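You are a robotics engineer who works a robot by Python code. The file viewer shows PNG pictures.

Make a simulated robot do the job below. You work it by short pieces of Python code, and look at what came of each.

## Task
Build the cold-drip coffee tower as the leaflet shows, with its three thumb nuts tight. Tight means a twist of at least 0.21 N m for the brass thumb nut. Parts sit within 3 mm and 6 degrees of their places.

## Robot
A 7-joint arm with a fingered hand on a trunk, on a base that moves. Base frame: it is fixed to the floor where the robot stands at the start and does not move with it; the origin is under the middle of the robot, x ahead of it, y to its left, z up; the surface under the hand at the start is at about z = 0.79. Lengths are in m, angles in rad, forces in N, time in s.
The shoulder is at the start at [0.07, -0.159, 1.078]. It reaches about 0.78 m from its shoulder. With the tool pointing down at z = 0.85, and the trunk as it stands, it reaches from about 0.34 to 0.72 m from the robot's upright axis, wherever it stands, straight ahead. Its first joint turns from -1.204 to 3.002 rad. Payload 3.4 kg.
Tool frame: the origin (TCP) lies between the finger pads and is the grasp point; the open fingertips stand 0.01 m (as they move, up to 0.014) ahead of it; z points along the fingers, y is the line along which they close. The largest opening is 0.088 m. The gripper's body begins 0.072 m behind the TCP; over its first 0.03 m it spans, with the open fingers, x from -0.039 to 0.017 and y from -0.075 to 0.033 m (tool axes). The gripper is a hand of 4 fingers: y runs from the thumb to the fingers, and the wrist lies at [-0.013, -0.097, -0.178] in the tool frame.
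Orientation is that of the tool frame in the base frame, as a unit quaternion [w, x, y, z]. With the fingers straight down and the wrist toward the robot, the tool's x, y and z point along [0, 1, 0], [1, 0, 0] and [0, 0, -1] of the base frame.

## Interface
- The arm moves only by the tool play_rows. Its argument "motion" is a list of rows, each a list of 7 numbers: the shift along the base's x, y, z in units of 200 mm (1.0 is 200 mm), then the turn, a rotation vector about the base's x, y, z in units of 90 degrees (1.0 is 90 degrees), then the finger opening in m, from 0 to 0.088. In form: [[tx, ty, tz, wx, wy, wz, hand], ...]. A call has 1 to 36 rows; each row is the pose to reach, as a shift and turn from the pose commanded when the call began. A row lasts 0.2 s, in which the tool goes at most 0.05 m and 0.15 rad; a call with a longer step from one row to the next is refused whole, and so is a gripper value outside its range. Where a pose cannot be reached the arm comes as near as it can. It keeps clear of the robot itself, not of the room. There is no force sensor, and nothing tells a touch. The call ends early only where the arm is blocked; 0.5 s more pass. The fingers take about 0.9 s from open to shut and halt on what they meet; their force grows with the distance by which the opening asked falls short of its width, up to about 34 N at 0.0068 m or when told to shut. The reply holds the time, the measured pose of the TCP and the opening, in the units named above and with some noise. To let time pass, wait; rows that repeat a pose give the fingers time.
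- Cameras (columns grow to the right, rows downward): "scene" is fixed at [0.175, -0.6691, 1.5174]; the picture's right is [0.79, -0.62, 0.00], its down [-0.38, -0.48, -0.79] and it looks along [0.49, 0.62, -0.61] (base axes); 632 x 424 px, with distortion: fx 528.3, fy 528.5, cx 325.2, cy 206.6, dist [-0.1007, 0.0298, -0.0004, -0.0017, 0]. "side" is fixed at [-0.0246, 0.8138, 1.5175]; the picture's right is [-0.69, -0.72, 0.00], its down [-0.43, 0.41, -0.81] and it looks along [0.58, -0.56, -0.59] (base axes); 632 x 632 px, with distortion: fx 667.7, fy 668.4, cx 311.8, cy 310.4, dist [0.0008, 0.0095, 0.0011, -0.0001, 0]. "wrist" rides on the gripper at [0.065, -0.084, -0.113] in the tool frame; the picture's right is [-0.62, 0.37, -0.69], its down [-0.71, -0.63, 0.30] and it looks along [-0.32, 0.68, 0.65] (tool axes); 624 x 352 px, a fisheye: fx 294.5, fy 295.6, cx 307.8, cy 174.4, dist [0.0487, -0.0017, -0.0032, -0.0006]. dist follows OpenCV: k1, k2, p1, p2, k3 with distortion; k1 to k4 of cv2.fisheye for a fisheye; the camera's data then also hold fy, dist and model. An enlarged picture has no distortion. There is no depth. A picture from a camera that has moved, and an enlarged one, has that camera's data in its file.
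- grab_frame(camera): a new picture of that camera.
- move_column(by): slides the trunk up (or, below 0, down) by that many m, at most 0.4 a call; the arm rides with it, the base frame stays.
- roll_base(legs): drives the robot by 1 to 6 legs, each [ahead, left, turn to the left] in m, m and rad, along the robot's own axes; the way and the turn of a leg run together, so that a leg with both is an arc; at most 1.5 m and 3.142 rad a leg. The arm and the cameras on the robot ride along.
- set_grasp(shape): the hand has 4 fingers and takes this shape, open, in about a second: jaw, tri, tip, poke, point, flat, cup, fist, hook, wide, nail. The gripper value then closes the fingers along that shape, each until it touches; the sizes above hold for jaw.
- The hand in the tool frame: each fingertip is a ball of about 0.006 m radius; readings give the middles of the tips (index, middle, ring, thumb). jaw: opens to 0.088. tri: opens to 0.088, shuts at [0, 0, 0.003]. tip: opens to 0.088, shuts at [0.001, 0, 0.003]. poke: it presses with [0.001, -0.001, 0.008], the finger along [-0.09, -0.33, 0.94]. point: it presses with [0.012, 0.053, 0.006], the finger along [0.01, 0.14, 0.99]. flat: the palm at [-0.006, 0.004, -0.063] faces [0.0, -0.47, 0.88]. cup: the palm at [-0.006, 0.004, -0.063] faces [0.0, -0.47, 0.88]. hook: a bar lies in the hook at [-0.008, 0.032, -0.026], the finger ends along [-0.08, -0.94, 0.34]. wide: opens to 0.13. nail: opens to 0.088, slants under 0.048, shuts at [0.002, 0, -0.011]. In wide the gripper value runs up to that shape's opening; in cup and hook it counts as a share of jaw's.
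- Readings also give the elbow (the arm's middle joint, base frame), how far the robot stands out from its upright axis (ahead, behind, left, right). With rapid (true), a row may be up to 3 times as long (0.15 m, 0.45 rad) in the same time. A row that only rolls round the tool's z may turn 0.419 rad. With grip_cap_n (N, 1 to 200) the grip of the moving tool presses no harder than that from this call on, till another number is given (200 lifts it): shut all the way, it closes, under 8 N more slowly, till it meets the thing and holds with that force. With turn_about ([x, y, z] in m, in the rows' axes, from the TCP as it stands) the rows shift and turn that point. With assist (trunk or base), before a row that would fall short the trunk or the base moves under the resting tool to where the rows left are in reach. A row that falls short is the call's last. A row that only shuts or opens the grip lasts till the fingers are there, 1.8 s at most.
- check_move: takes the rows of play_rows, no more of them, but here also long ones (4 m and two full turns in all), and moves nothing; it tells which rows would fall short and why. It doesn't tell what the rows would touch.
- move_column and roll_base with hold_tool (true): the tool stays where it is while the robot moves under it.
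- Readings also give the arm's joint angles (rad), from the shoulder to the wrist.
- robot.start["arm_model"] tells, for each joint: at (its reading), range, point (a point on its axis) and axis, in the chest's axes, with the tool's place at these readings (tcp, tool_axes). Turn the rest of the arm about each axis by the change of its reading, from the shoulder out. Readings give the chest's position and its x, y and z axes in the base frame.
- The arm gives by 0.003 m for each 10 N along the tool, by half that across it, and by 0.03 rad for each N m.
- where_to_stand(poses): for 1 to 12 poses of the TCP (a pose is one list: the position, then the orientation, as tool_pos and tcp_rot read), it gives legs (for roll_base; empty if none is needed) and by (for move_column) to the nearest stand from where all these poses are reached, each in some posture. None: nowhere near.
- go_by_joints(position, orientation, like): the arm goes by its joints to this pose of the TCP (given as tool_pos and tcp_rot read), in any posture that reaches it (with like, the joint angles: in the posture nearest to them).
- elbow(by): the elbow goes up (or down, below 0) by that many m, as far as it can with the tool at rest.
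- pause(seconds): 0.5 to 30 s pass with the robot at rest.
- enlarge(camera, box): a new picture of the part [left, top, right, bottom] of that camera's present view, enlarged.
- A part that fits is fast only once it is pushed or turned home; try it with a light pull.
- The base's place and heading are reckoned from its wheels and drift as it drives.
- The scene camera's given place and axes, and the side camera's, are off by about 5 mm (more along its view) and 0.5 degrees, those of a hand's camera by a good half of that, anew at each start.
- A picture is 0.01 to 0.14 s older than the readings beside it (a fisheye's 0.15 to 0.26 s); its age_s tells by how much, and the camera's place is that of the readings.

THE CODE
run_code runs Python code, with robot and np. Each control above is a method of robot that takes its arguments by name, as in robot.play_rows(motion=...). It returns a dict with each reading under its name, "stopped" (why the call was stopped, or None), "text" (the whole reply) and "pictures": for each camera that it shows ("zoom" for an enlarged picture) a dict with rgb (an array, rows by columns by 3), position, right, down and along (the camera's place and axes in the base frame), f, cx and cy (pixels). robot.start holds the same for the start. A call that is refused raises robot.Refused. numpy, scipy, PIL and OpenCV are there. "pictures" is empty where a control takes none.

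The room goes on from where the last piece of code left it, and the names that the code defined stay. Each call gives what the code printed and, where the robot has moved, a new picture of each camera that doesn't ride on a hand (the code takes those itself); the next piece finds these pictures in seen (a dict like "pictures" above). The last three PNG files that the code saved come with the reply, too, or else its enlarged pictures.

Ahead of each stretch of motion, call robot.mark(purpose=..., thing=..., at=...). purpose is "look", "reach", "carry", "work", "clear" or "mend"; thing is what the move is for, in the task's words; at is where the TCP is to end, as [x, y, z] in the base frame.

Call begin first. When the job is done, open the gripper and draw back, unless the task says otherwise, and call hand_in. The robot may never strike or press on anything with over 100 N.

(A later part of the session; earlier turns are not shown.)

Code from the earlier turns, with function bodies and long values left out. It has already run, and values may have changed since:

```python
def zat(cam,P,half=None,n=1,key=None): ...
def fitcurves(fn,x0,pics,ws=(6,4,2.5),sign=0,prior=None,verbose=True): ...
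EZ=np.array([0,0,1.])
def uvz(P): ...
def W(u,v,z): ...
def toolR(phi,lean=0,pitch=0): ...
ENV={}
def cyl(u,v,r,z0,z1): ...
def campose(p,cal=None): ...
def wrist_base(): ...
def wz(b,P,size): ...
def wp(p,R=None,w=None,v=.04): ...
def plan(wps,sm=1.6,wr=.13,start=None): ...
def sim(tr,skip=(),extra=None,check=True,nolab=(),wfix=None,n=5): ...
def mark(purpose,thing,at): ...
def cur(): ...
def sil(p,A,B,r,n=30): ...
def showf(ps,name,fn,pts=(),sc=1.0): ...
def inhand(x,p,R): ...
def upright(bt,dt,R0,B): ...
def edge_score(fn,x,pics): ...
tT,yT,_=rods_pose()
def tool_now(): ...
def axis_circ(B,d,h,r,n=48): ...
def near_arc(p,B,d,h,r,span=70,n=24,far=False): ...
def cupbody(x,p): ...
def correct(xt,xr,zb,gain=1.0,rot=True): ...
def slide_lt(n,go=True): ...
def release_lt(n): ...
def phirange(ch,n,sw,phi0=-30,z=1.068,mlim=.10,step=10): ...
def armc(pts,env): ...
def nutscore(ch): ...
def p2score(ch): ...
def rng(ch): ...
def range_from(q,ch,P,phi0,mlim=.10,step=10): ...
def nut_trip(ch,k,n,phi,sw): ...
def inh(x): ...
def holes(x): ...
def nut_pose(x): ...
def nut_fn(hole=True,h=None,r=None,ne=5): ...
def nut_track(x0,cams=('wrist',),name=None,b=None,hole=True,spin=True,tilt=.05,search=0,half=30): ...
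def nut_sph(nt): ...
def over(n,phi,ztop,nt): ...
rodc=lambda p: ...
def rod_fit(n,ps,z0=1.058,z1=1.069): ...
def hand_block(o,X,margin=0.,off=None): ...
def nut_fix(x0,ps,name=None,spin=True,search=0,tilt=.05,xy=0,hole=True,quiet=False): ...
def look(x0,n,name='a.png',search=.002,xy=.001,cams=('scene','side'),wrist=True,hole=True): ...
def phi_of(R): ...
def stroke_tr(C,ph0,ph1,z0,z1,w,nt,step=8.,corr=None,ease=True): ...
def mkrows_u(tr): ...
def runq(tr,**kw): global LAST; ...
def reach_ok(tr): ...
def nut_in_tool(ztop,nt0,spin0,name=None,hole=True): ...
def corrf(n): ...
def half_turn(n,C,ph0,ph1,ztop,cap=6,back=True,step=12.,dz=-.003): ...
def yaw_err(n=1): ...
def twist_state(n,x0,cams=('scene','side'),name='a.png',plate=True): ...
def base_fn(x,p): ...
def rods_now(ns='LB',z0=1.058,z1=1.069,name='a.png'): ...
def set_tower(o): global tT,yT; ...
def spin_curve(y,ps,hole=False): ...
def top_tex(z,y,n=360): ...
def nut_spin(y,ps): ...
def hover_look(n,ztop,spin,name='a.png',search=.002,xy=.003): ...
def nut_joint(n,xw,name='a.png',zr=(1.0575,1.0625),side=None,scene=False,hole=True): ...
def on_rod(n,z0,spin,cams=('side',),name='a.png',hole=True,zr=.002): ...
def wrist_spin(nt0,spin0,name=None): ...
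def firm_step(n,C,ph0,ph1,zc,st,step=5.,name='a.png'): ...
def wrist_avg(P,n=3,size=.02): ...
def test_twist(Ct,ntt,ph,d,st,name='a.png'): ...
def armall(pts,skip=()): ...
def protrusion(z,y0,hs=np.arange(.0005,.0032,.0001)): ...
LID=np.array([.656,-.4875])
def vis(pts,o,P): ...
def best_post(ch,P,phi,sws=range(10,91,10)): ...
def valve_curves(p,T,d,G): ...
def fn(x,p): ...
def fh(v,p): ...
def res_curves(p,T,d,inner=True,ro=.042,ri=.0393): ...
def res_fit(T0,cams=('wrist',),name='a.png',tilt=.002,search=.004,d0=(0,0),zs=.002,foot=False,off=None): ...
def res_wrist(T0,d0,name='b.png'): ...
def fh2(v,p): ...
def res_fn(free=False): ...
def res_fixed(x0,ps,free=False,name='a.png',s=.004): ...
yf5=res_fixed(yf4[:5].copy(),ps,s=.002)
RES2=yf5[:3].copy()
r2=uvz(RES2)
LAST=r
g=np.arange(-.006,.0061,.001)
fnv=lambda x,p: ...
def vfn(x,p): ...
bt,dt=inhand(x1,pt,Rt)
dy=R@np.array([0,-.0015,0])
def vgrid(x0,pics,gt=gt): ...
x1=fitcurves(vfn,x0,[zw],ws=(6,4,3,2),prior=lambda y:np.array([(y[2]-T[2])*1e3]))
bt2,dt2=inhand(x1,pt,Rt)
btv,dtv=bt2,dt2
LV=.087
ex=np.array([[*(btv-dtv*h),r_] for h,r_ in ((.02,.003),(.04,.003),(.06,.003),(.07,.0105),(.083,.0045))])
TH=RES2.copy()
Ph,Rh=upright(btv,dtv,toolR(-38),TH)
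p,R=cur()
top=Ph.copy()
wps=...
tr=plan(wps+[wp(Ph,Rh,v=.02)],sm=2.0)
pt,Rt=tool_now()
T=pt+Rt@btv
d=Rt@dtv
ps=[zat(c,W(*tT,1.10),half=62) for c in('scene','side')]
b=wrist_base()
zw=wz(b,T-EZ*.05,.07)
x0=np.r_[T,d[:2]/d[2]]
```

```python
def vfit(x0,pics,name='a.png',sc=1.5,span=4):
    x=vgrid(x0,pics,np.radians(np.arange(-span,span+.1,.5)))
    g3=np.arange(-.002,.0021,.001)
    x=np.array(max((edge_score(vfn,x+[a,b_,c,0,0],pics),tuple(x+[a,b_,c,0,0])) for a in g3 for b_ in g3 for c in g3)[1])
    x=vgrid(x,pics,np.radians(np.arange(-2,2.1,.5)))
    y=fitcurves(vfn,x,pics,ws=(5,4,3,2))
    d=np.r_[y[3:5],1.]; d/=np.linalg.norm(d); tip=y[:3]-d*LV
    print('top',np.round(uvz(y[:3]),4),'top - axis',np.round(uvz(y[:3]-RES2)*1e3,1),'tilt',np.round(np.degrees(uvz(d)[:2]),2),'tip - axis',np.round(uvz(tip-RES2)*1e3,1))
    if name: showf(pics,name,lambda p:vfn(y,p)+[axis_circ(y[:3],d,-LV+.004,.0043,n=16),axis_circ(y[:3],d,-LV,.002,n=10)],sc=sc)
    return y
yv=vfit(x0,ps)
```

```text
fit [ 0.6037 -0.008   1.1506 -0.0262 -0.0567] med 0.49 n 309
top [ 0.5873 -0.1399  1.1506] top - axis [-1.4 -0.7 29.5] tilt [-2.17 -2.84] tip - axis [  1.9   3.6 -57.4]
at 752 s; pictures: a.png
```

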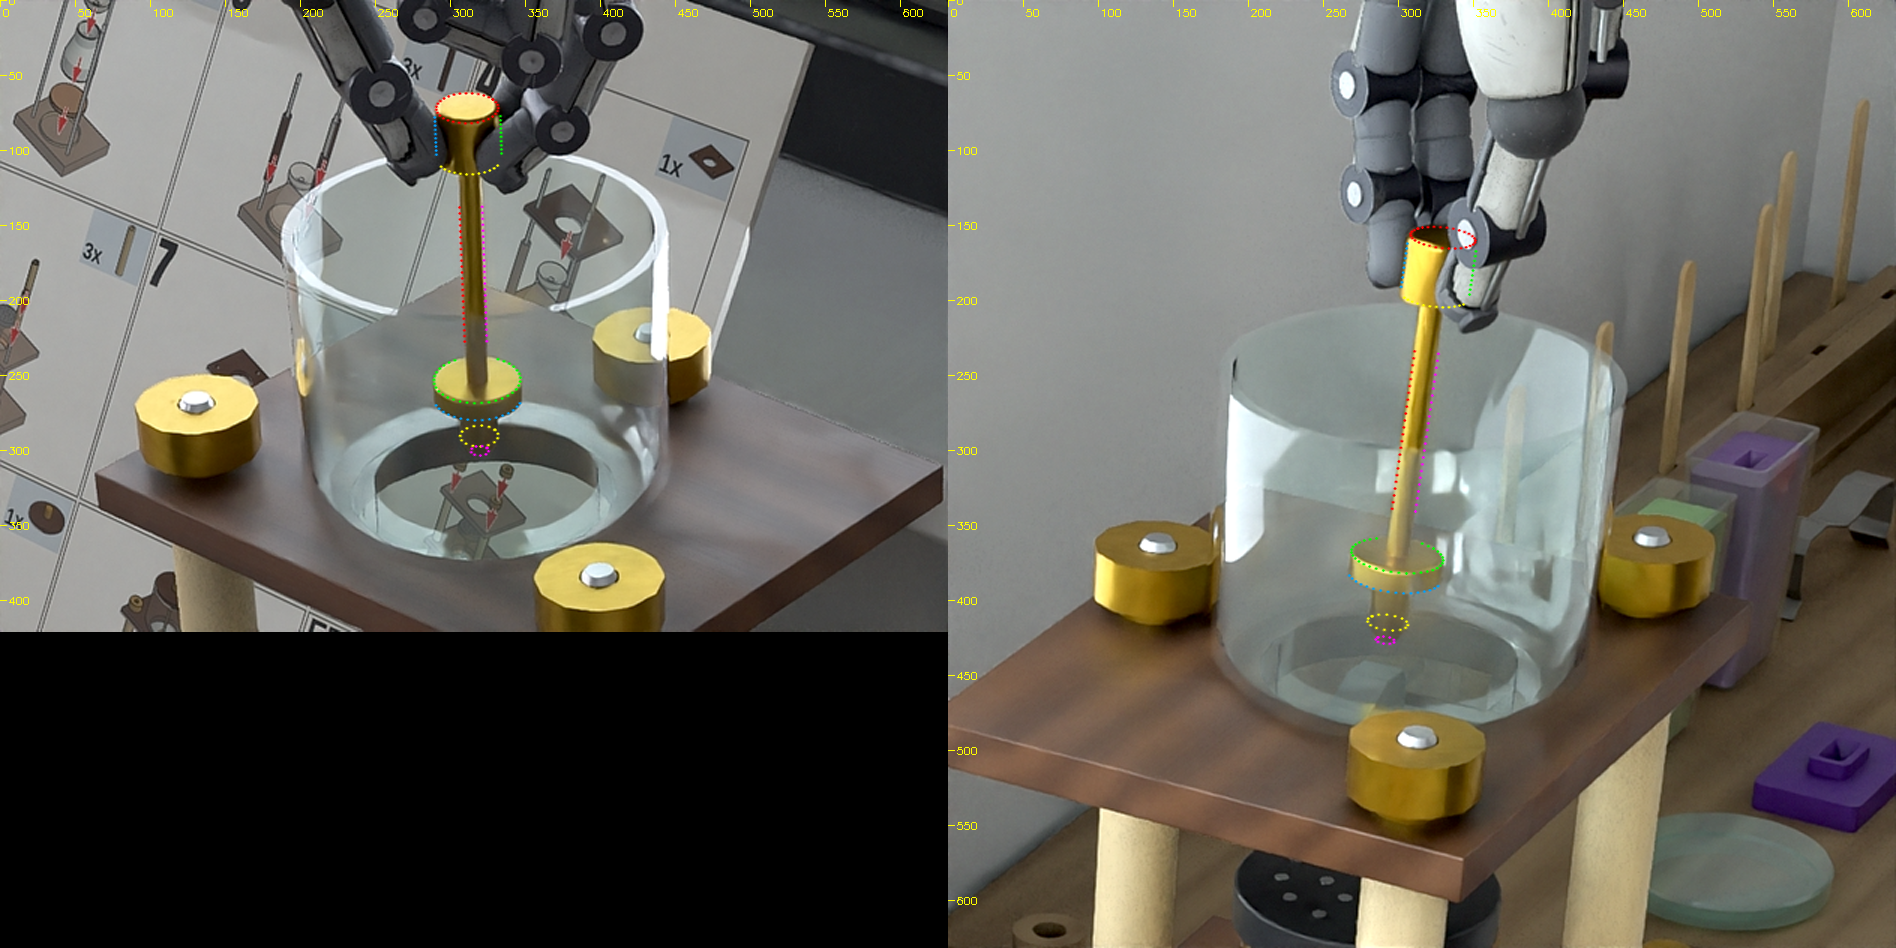

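```python
P1,R1=correct(yv,RES2,1.0403+.005+LV)
p,R=cur()
mid=P1.copy(); mid[2]=p[2]-.008
tr=[(mid,R1,0.),(P1+EZ*.003,R1,0.),(P1,R1,0.)]
runq(tr,grip_cap_n=6)
ps=[zat(c,W(*tT,1.09),half=62) for c in('scene','side')]
x0=np.r_[RES2[:2],1.0403+.005+LV+.0005,0,0]
yv2=vfit(x0,ps)
```

```text
t 753.1 phi -37.7 read err [0.  0.4 0.7] open 0.008 q [ 2.62  0.25  0.86  1.94  1.8   1.31 -1.16] sw 33
fit [ 0.6047 -0.008   1.1325 -0.0056 -0.0065] med 0.46 n 304
top [ 0.5883 -0.1402  1.1325] top - axis [-0.4 -1.  11.4] tilt [-0.39 -0.29] tip - axis [  0.2  -0.5 -75.6]
at 753 s; pictures: scene, side, a.png
```

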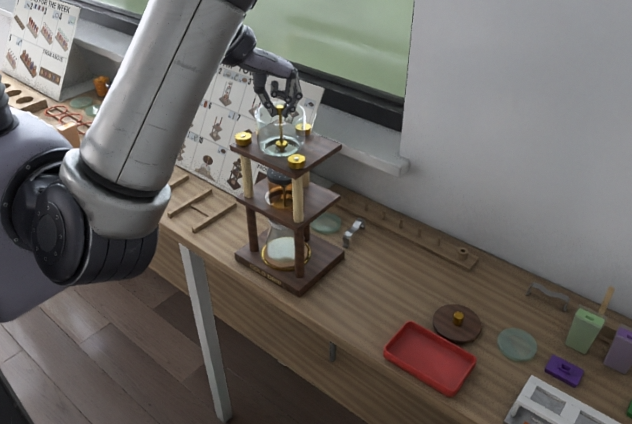

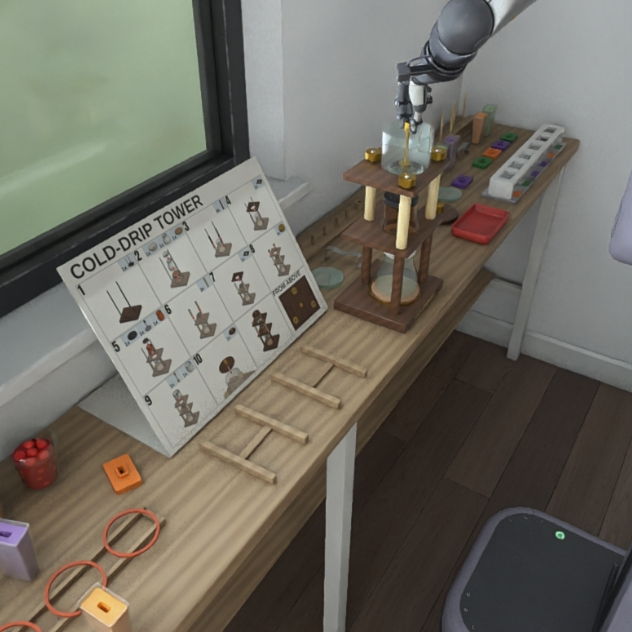

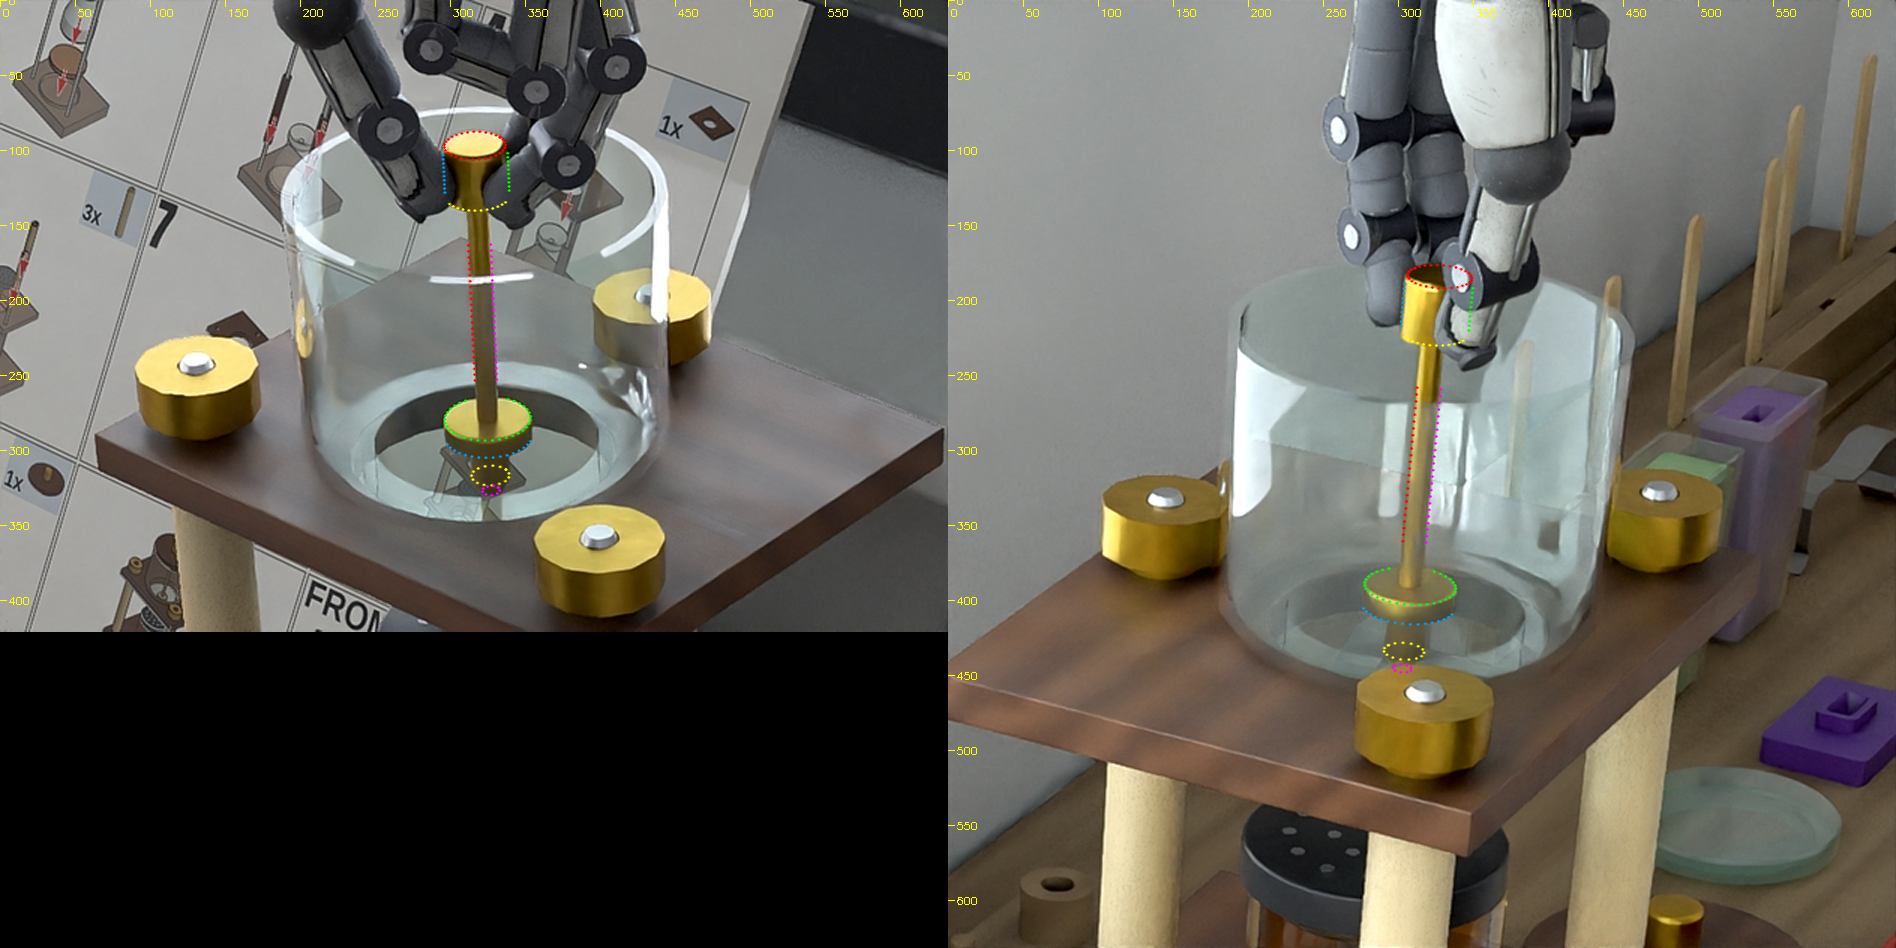

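```python
p,R=cur(); dl=W(.0,.0006,0)-W(0,0,0)
tr=[(p+dl-EZ*d,R,0.) for d in (.003,.007,.011,.015,.0185,.0205)]
runq(tr,grip_cap_n=6)
print(LAST['fingertips'])
ps=[zat(c,W(*tT,1.08),half=62) for c in('scene','side')]
x0=np.r_[RES2[:2],1.1126,0,0]
yv3=vfit(x0,ps)
```

```text
t 754.7 phi -37.7 read err [0.5 0.7 1.7] open 0.008 q [ 2.59  0.23  0.84  1.96  1.76  1.28 -1.11] sw 33
[[0.007, 0.0112, 0.0027], [-0.0071, 0.0084, 0.0035], [-0.0202, -0.0034, -0.0549], [0.0005, -0.0087, 0.0017]]
fit [ 0.6054 -0.0062  1.1128 -0.0054  0.0007] med 0.51 n 305
top [ 0.5894 -0.1386  1.1128] top - axis [ 0.7  0.7 -8.3] tilt [-0.29  0.11] tip - axis [  1.1   0.5 -95.3]
at 755 s; pictures: scene, side, a.png
```

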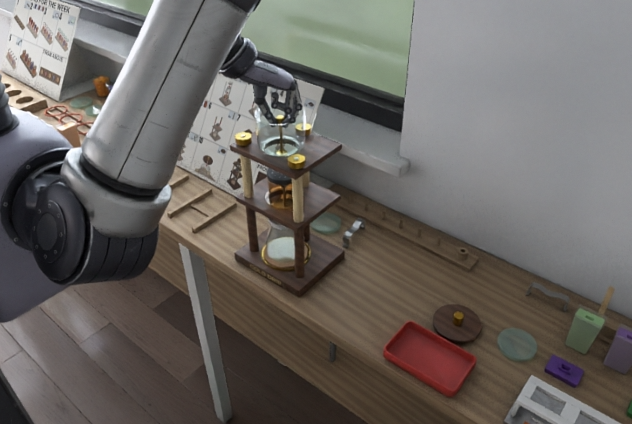

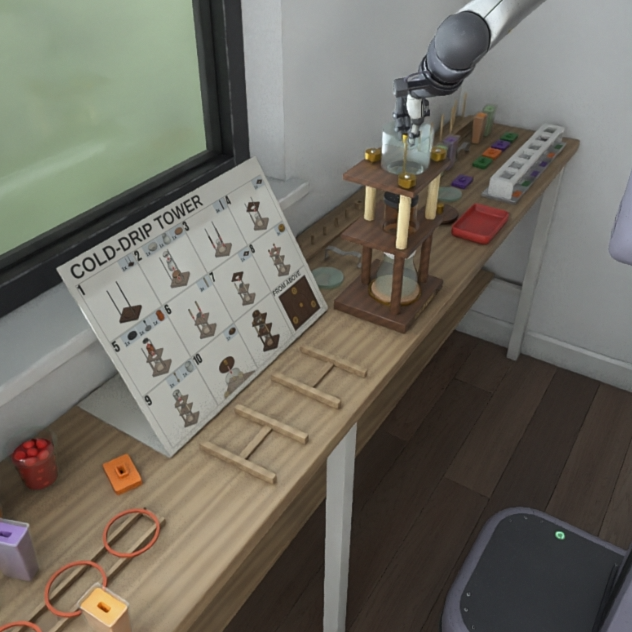

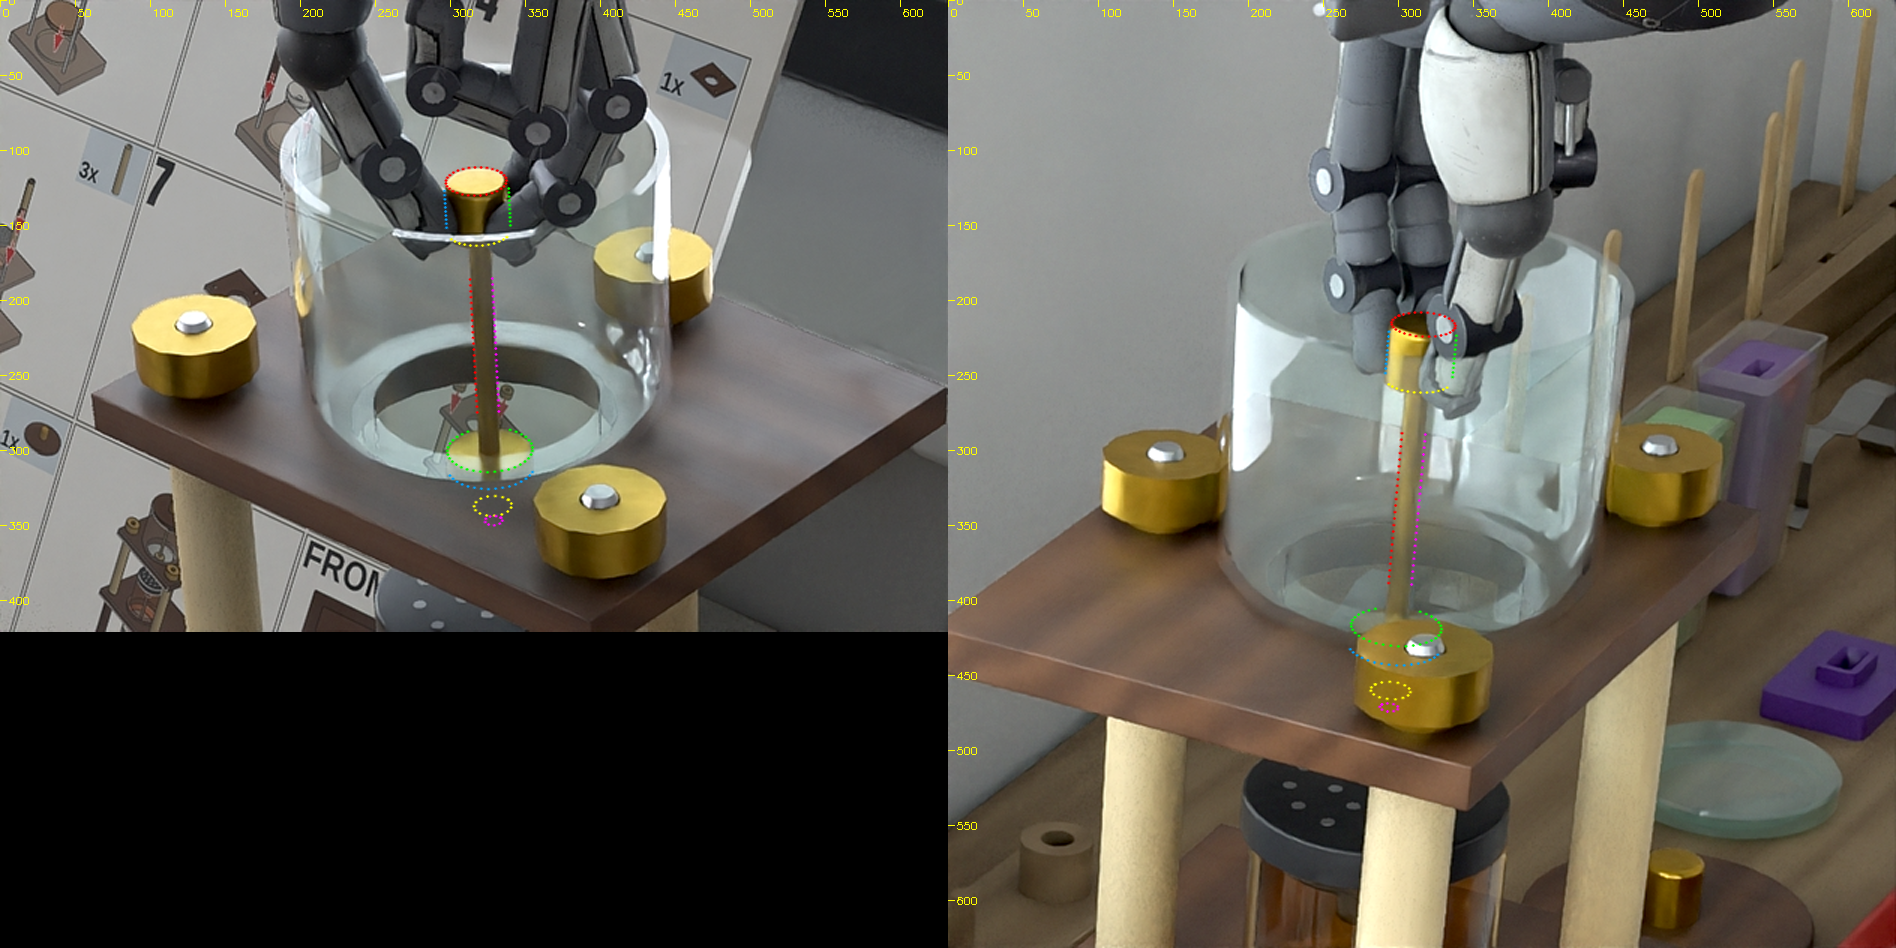

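```python
p,R=cur(); dl=W(-.0004,-.0003,0)-W(0,0,0)
mark('work','brass valve',p+dl-EZ*.002)
runq([(p+dl-EZ*.002,R,0.)],grip_cap_n=6)
print(LAST['fingertips'])
ps=[zat(c,W(*tT,1.08),half=62) for c in('scene','side')]
yv4=vfit(yv3.copy(),ps,span=1)
```

```text
t 755.3 phi -37.6 read err [-1.4  1.8  2.4] open 0.0081 q [ 2.59  0.23  0.84  1.97  1.76  1.28 -1.1 ] sw 33
[[0.007, 0.0112, 0.0027], [-0.007, 0.0087, 0.0025], [-0.0202, -0.0034, -0.0549], [0.0005, -0.0087, 0.0017]]
fit [ 0.6045 -0.0071  1.1128 -0.0159 -0.013 ] med 0.5 n 298
top [ 0.5883 -0.1392  1.1128] top - axis [-0.4  0.  -8.3] tilt [-1.05 -0.53] tip - axis [  1.2   0.8 -95.3]
at 755 s; pictures: scene, side, a.png
```

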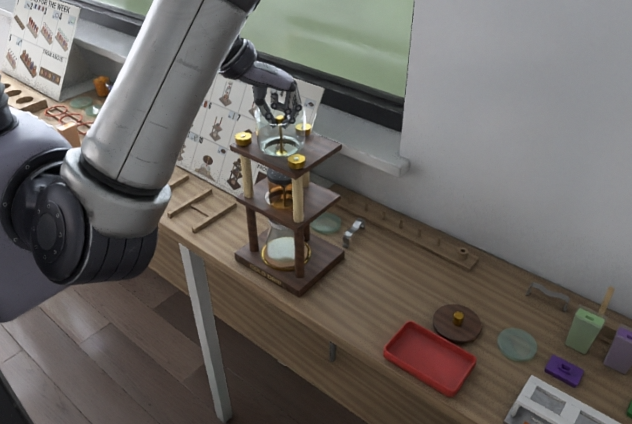

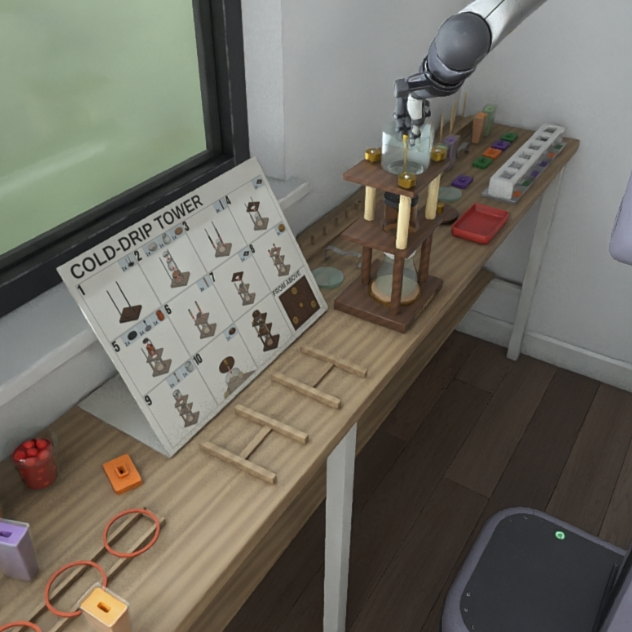

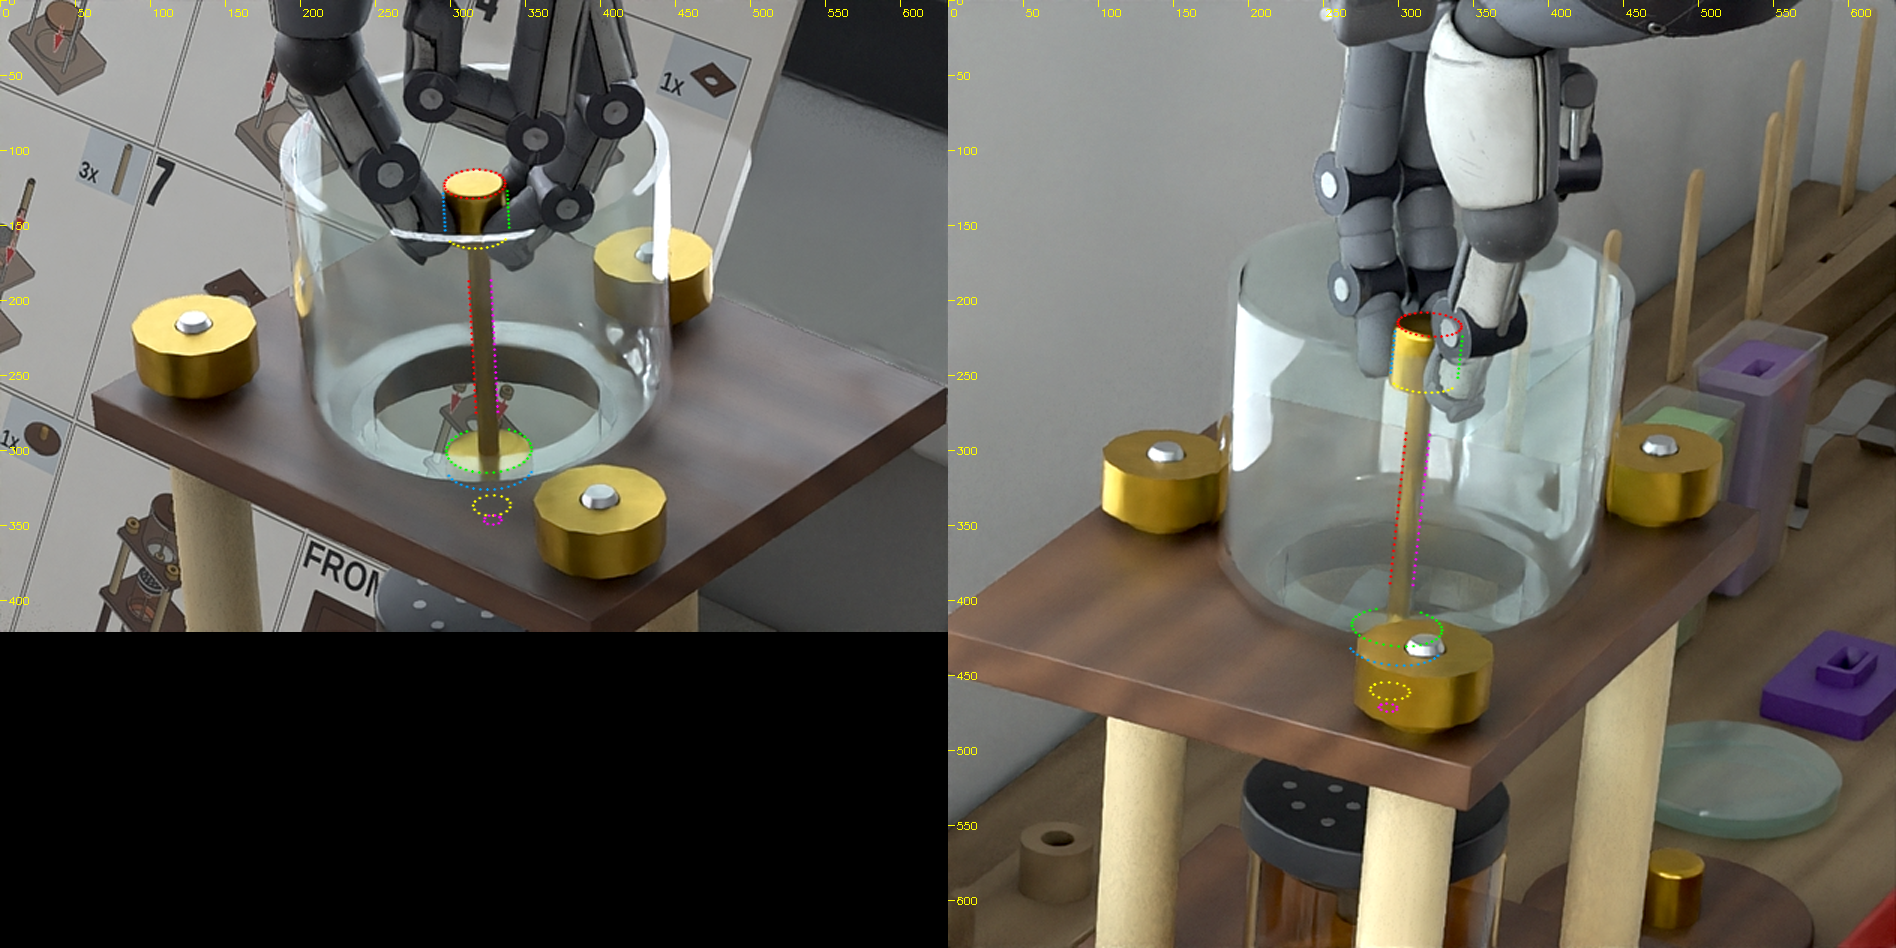

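```python
p,R=cur(); up=p+EZ*.05
mark('clear','brass valve',up)
runq([(p,R,.024)],grip_cap_n=6)
tr=[(p+EZ*d,R,.024) for d in (.005,.014,.027,.040,.05)]
runq(tr,grip_cap_n=6)
ps=[zat(c,W(*tT,1.08),half=62) for c in('scene','side')]
yv5=vfit(yv4.copy(),ps,span=3)
yf6=res_fixed(yf5[:5].copy(),ps,s=.001,name=None)
print(LID)
pl=[zat(c,W(LID[0],LID[1],.805),half=52) for c in('scene','side')]
LT=W(LID[0],LID[1],.8187)
showf(pl,'b.png',lambda p:[axis_circ(LT,EZ,0,.0085,n=24),axis_circ(LT,EZ,-.0177,.043,n=70)],sc=1.5)
```

```text
t 756.6 phi -37.6 read err [-1.2  1.4  0.8] open 0.0238 q [ 2.59  0.23  0.84  1.97  1.76  1.27 -1.1 ] sw 33
t 758.0 phi -37.6 read err [-0.7  0.4 -0.3] open 0.0242 q [ 2.65  0.26  0.89  1.9   1.84  1.36 -1.23] sw 34
fit [ 0.6053 -0.0061  1.1127 -0.002   0.0023] med 0.46 n 304
top [ 0.5893 -0.1384  1.1127] top - axis [ 0.6  0.8 -8.4] tilt [-0.08  0.15] tip - axis [  0.7   0.6 -95.4]
fixed: rim [ 0.5888 -0.1392  1.1211] tilt [-0.09  0.02] rim - axis [1.3 0.4] neck - hole [ 1.  -0.2] [] [[0.0, 0.0, 0.0], [-0.0, -0.0, 0.0], [-0.0, -0.0, 0.0]]
[ 0.656  -0.4875]
at 758 s; pictures: scene, side, a.png, b.png
```

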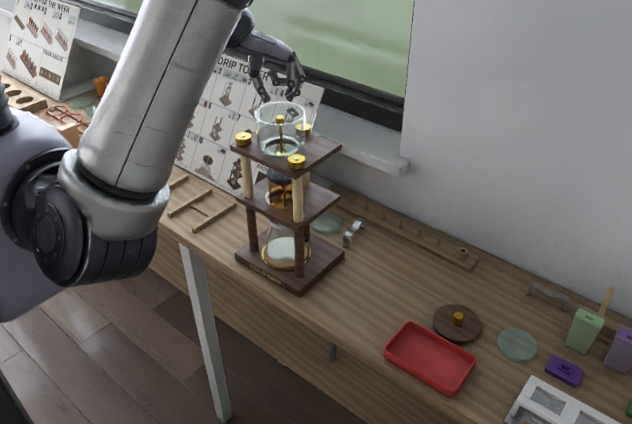

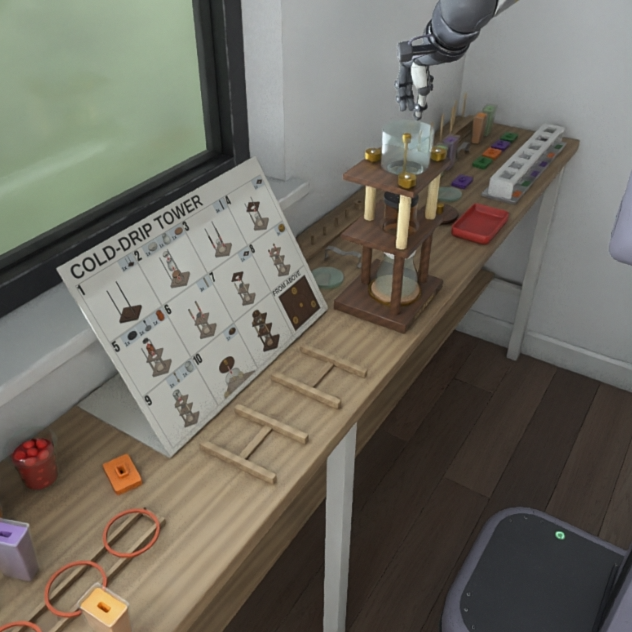

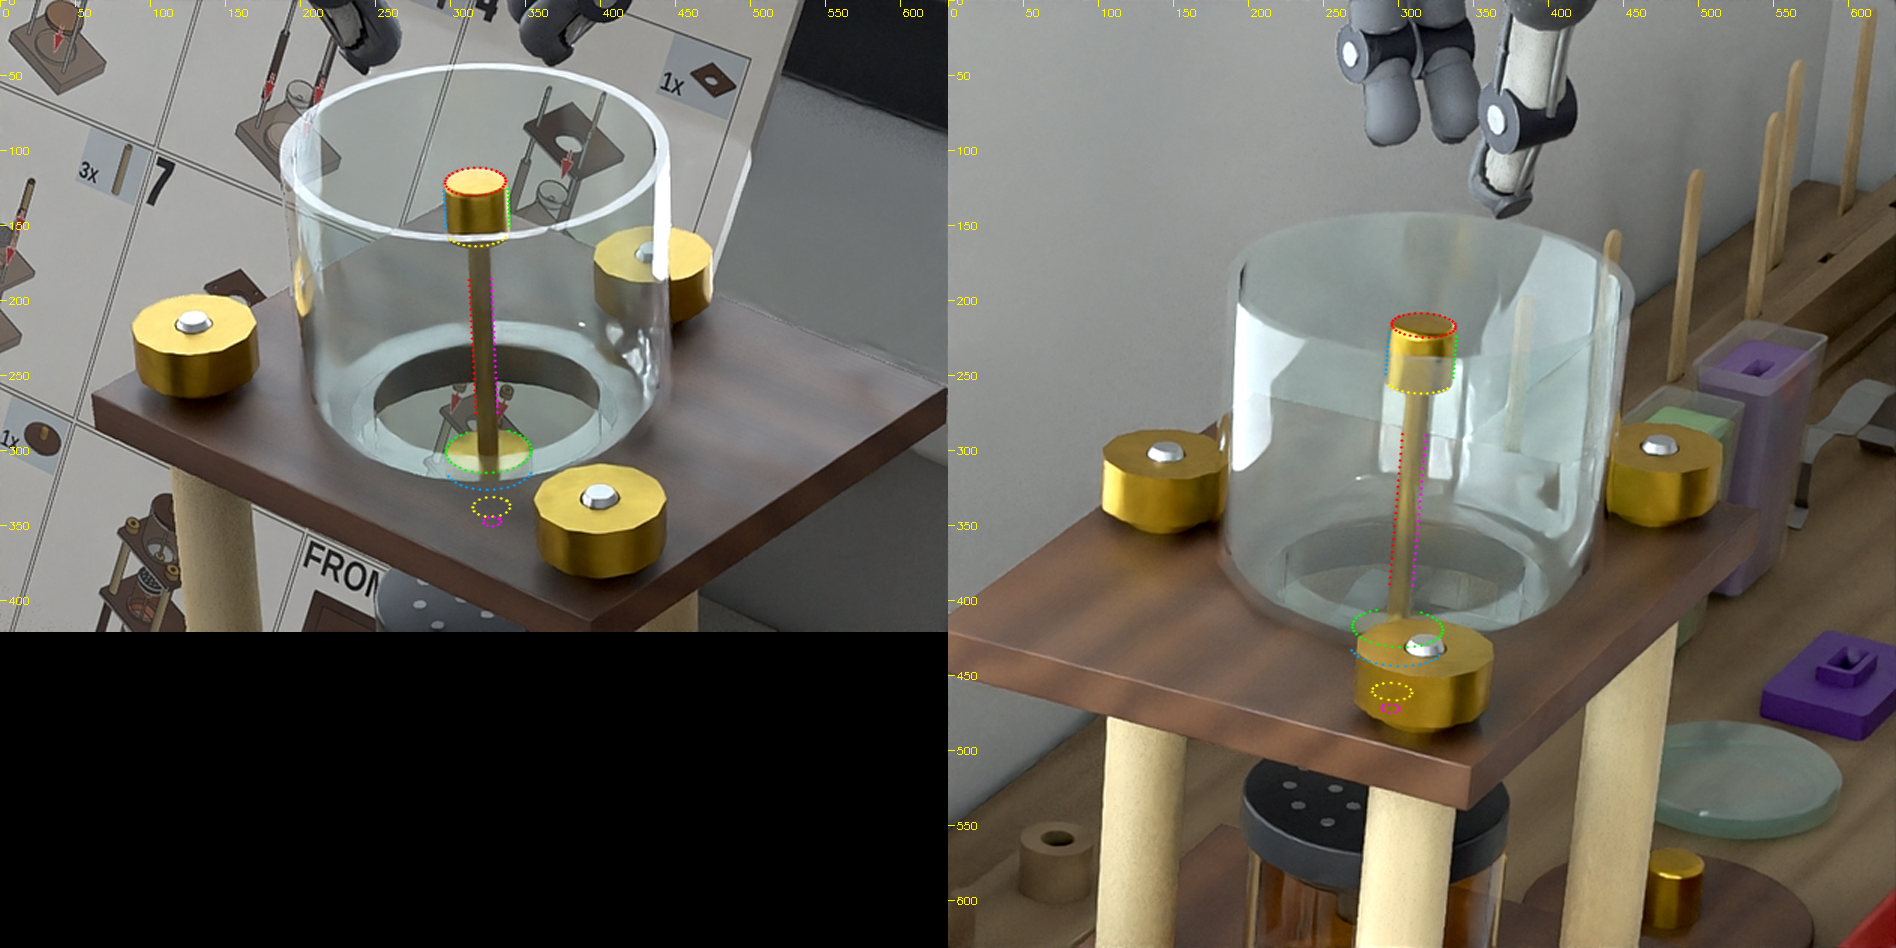

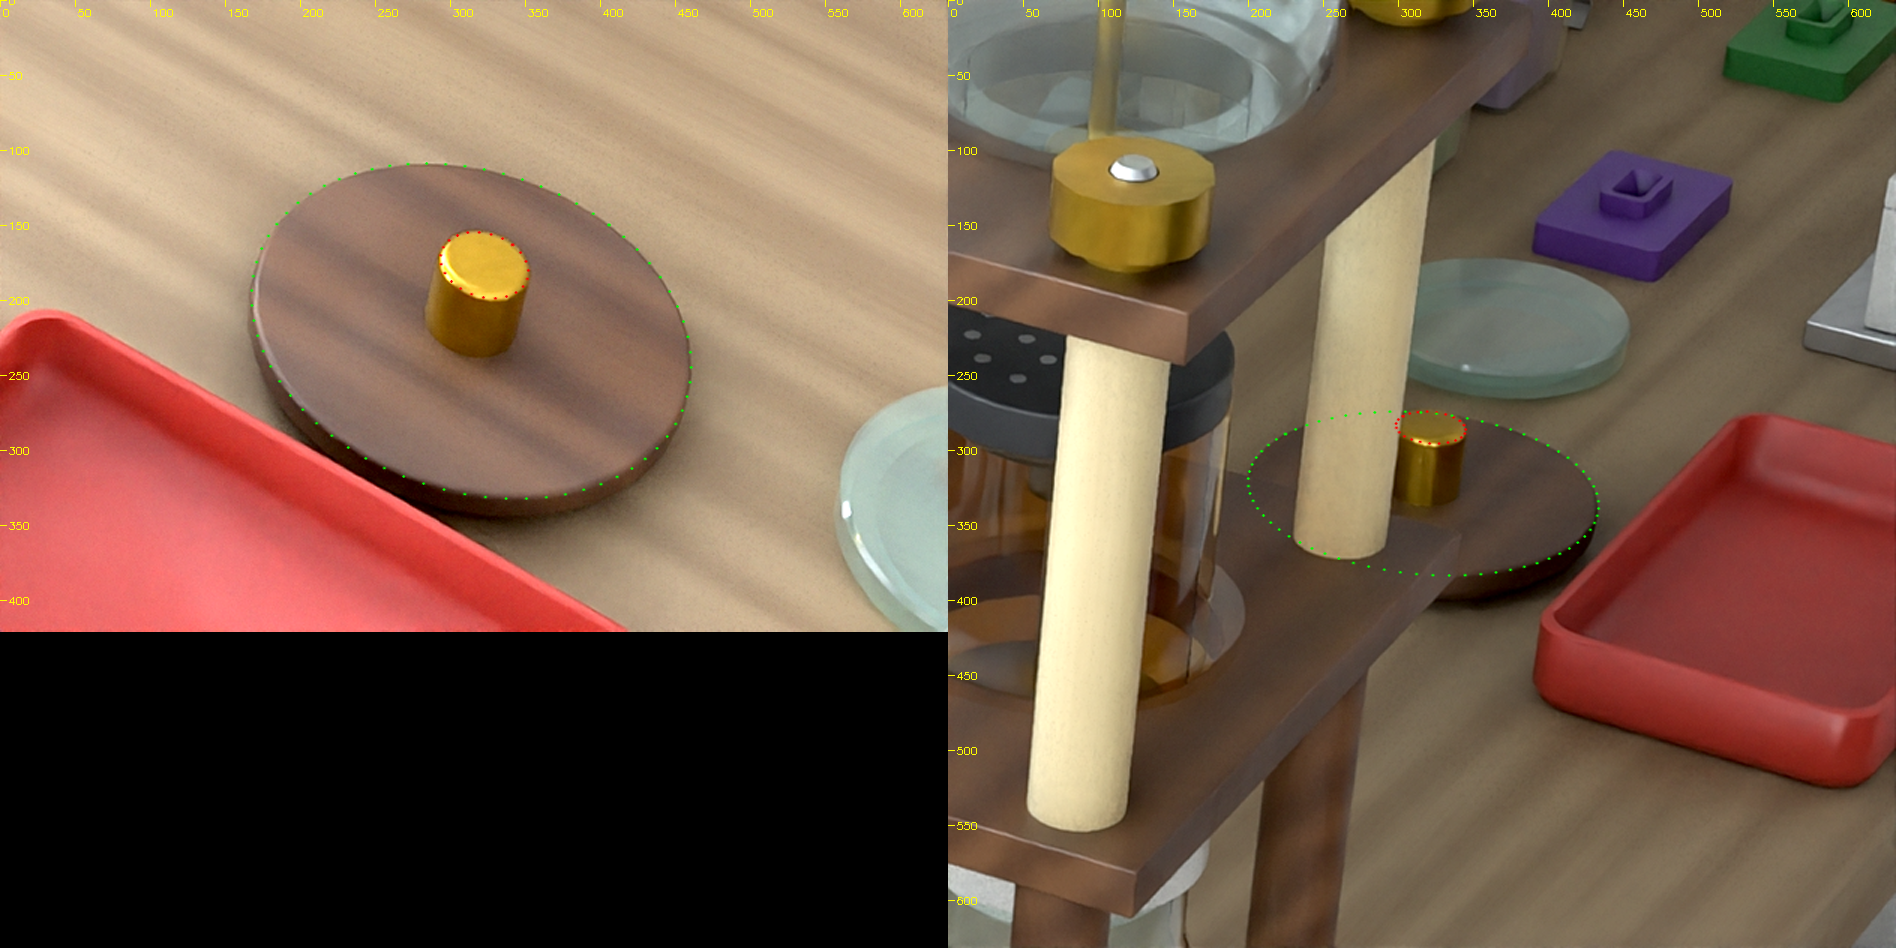

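```python
Rl=toolR(-40)
GL=LT-EZ*.0042-Rl@np.array([0,.0005,0])
p,R=cur()
tr=plan([wp(W(.605,-.235,1.165),None,.036,v=.04),wp(W(.648,-.44,.98),Rl,.036,v=.045),wp(GL+EZ*.065,Rl,v=.04),wp(GL+EZ*.02,Rl,v=.02)],sm=2.0)
ok=sim(tr+[(GL,Rl,.036)],check=True,n=6)
```

```text
17 rows; hand [(0.002, 'lid', 'middle', 16), (0.0092, 'lidknob', 'thumb', 16), (0.014, 'table', 'middle', 16), (0.0247, 'res', 'thumb', 0), (0.0306, 'tray', 'thumb', 16), (0.0393, 'gdisc2', 'middle', 16)] arm (0.139, 'rodR', 7) q [ 1.87  0.87  0.39  1.5   0.86  0.6  -1.2 ] sw 39 e 0.0 limit margin 0.26 (1, 3)
check: every row is in reach
at 758 s; pictures: scene, side
```

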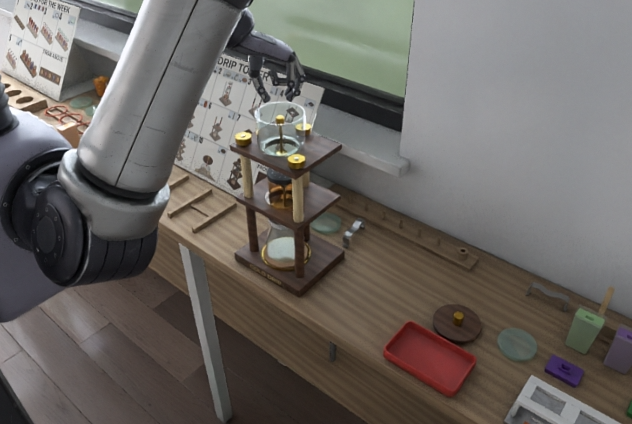

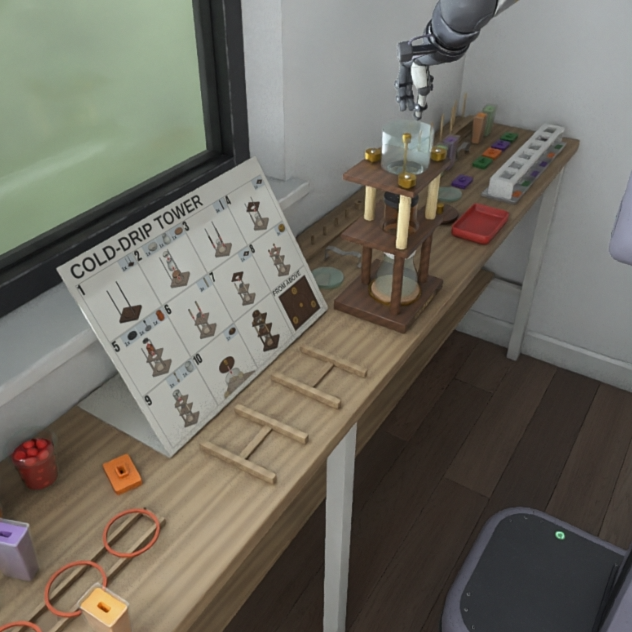

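```python
mark('reach','wooden lid',GL)
runq(tr,grip_cap_n=6)
def lid_curves(p,T,d,lower=False):
    cs=[axis_circ(T,d,0,.0082,n=32)]+sil(p,T-d*.002,T-d*.016,.0085,10)+[near_arc(p,T,d,-.0177,.0085,span=70,n=14),axis_circ(T,d,-.0177,.043,n=110)]
    if 'lseg' not in p:
        o,_=campose(p); p['lseg']=[]
        for i,c in enumerate(cs):
            v=~hand_block(o,c,.001); k=0
            while k<len(c):
                j=k
                while j<len(c) and v[j]: j+=1
                if j-k>=4: p['lseg'].append((i,k,j))
                k=j+1
    return [cs[i][k:j] for i,k,j in p['lseg']]
def lfn(x,p):
    d=np.r_[x[3:5],1.] if len(x)>3 else EZ.copy(); d=d/np.linalg.norm(d); return lid_curves(p,x[:3],d)
def lid_wrist(T0,name='a.png'):
    b=wrist_base(); zw=wz(b,T0-EZ*.012,.058); pt,Rt=tool_now(); lfn(T0,zw)
    best=max((edge_score(lfn,T0+[a,b_,c],[zw]),a,b_,c) for a in g for b_ in g for c in(-.002,0,.002))
    x=fitcurves(lfn,T0+best[1:],[zw],ws=(6,4,3,2))
    print('world diff',np.round(uvz(x-T0)*1e3,1),'in tool',np.round((x-pt)@Rt*1e3,1))
    ps=[zat('scene',T0,half=52)]
    showf(ps+[zw],name,lambda p:lfn(x if p['cam']=='wrist' else T0,p),sc=1.3)
    return (x-pt)@Rt
bl=lid_wrist(LT)
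```

```text
t 761.8 phi -39.8 read err [-0.2 -0.2  0.3] open 0.0348 q [ 1.96  0.87  0.34  1.55  0.9   0.61 -1.24] sw 39
fit [ 0.7468 -0.3299  0.8189] med 0.45 n 153
world diff [0.5 2.1 0.2] in tool [ 2.4 -1.2 15.6]
at 762 s; pictures: scene, side, a.png
```

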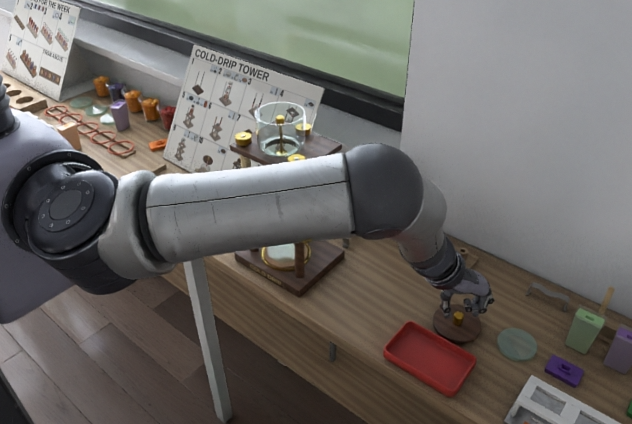

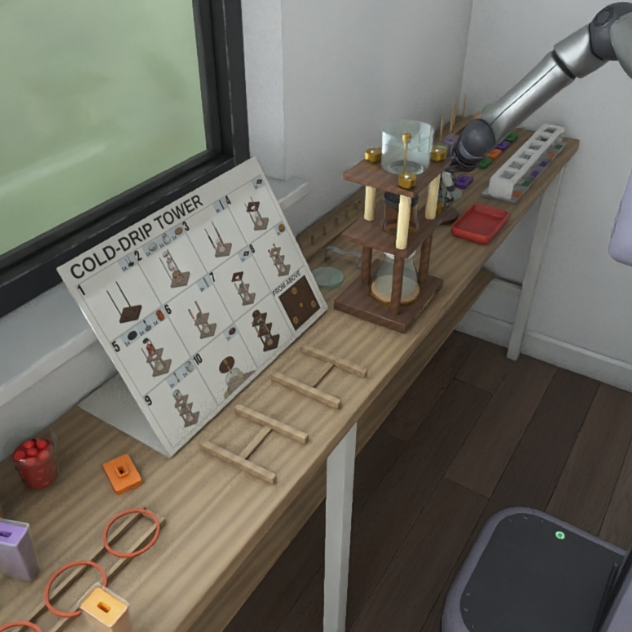

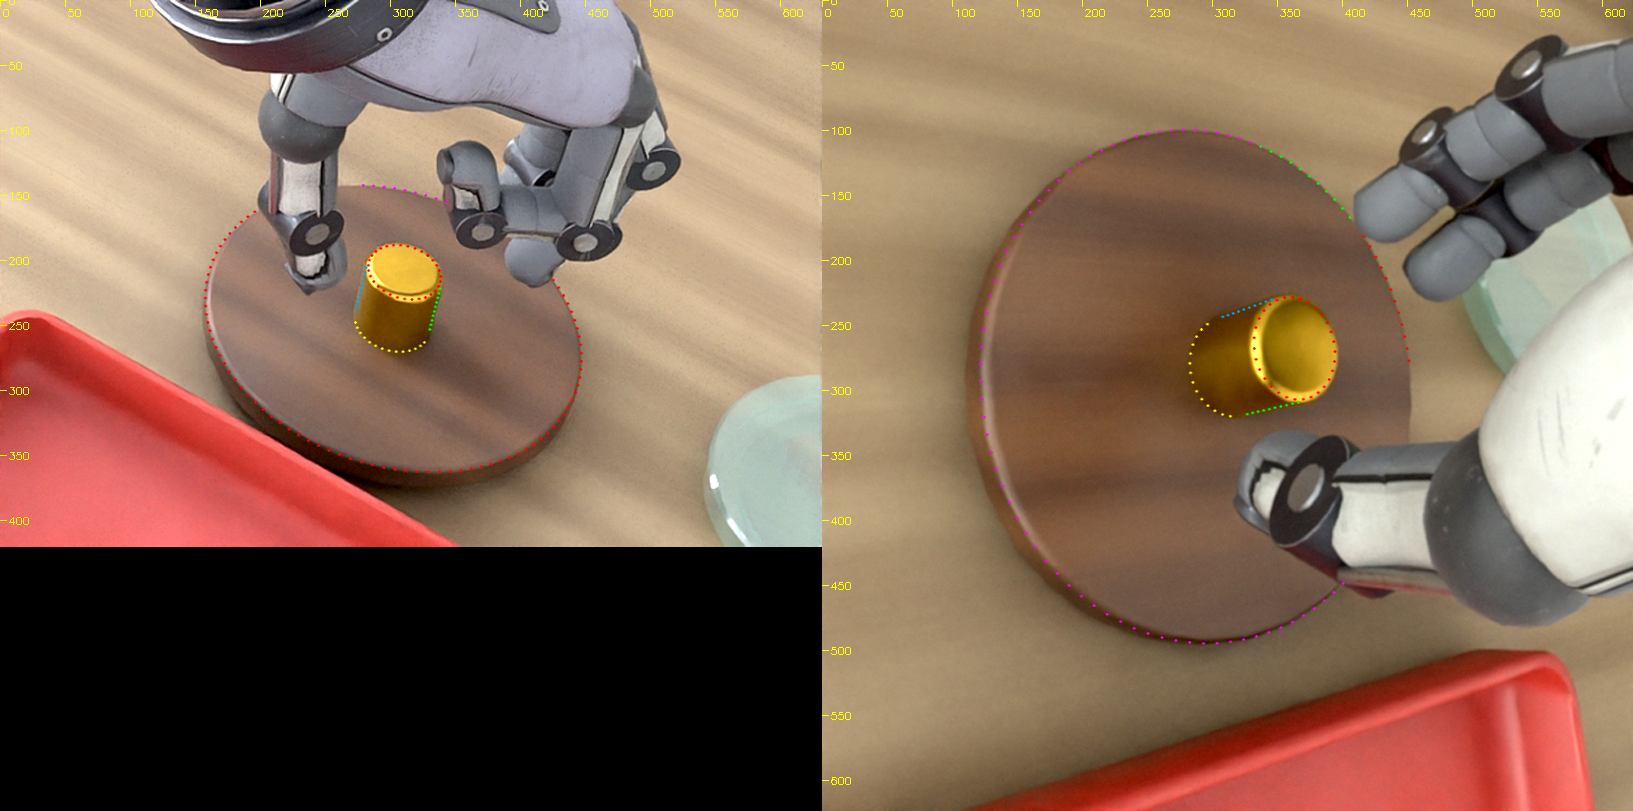

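```python
p,R=cur()
d=R@(bl-np.array([.0002,.0005,-.0042]))
tr=[(p+np.r_[d[:2]*.8,d[2]*.35],R,.036),(p+np.r_[d[:2],d[2]*.75],R,.032),(p+d,R,.028)]
runq(tr,grip_cap_n=6)
bl2=lid_wrist(LT)
```

```text
t 763.0 phi -39.8 read err [ 1.4  0.6 -0.4] open 0.0282 q [ 1.89  0.85  0.37  1.51  0.86  0.6  -1.18] sw 38
fit [ 0.7465 -0.329   0.8182] med 0.44 n 114
world diff [ 0.4  3.1 -0.5] in tool [-1.2  0.5 -3.9]
at 763 s; pictures: scene, side, a.png
```

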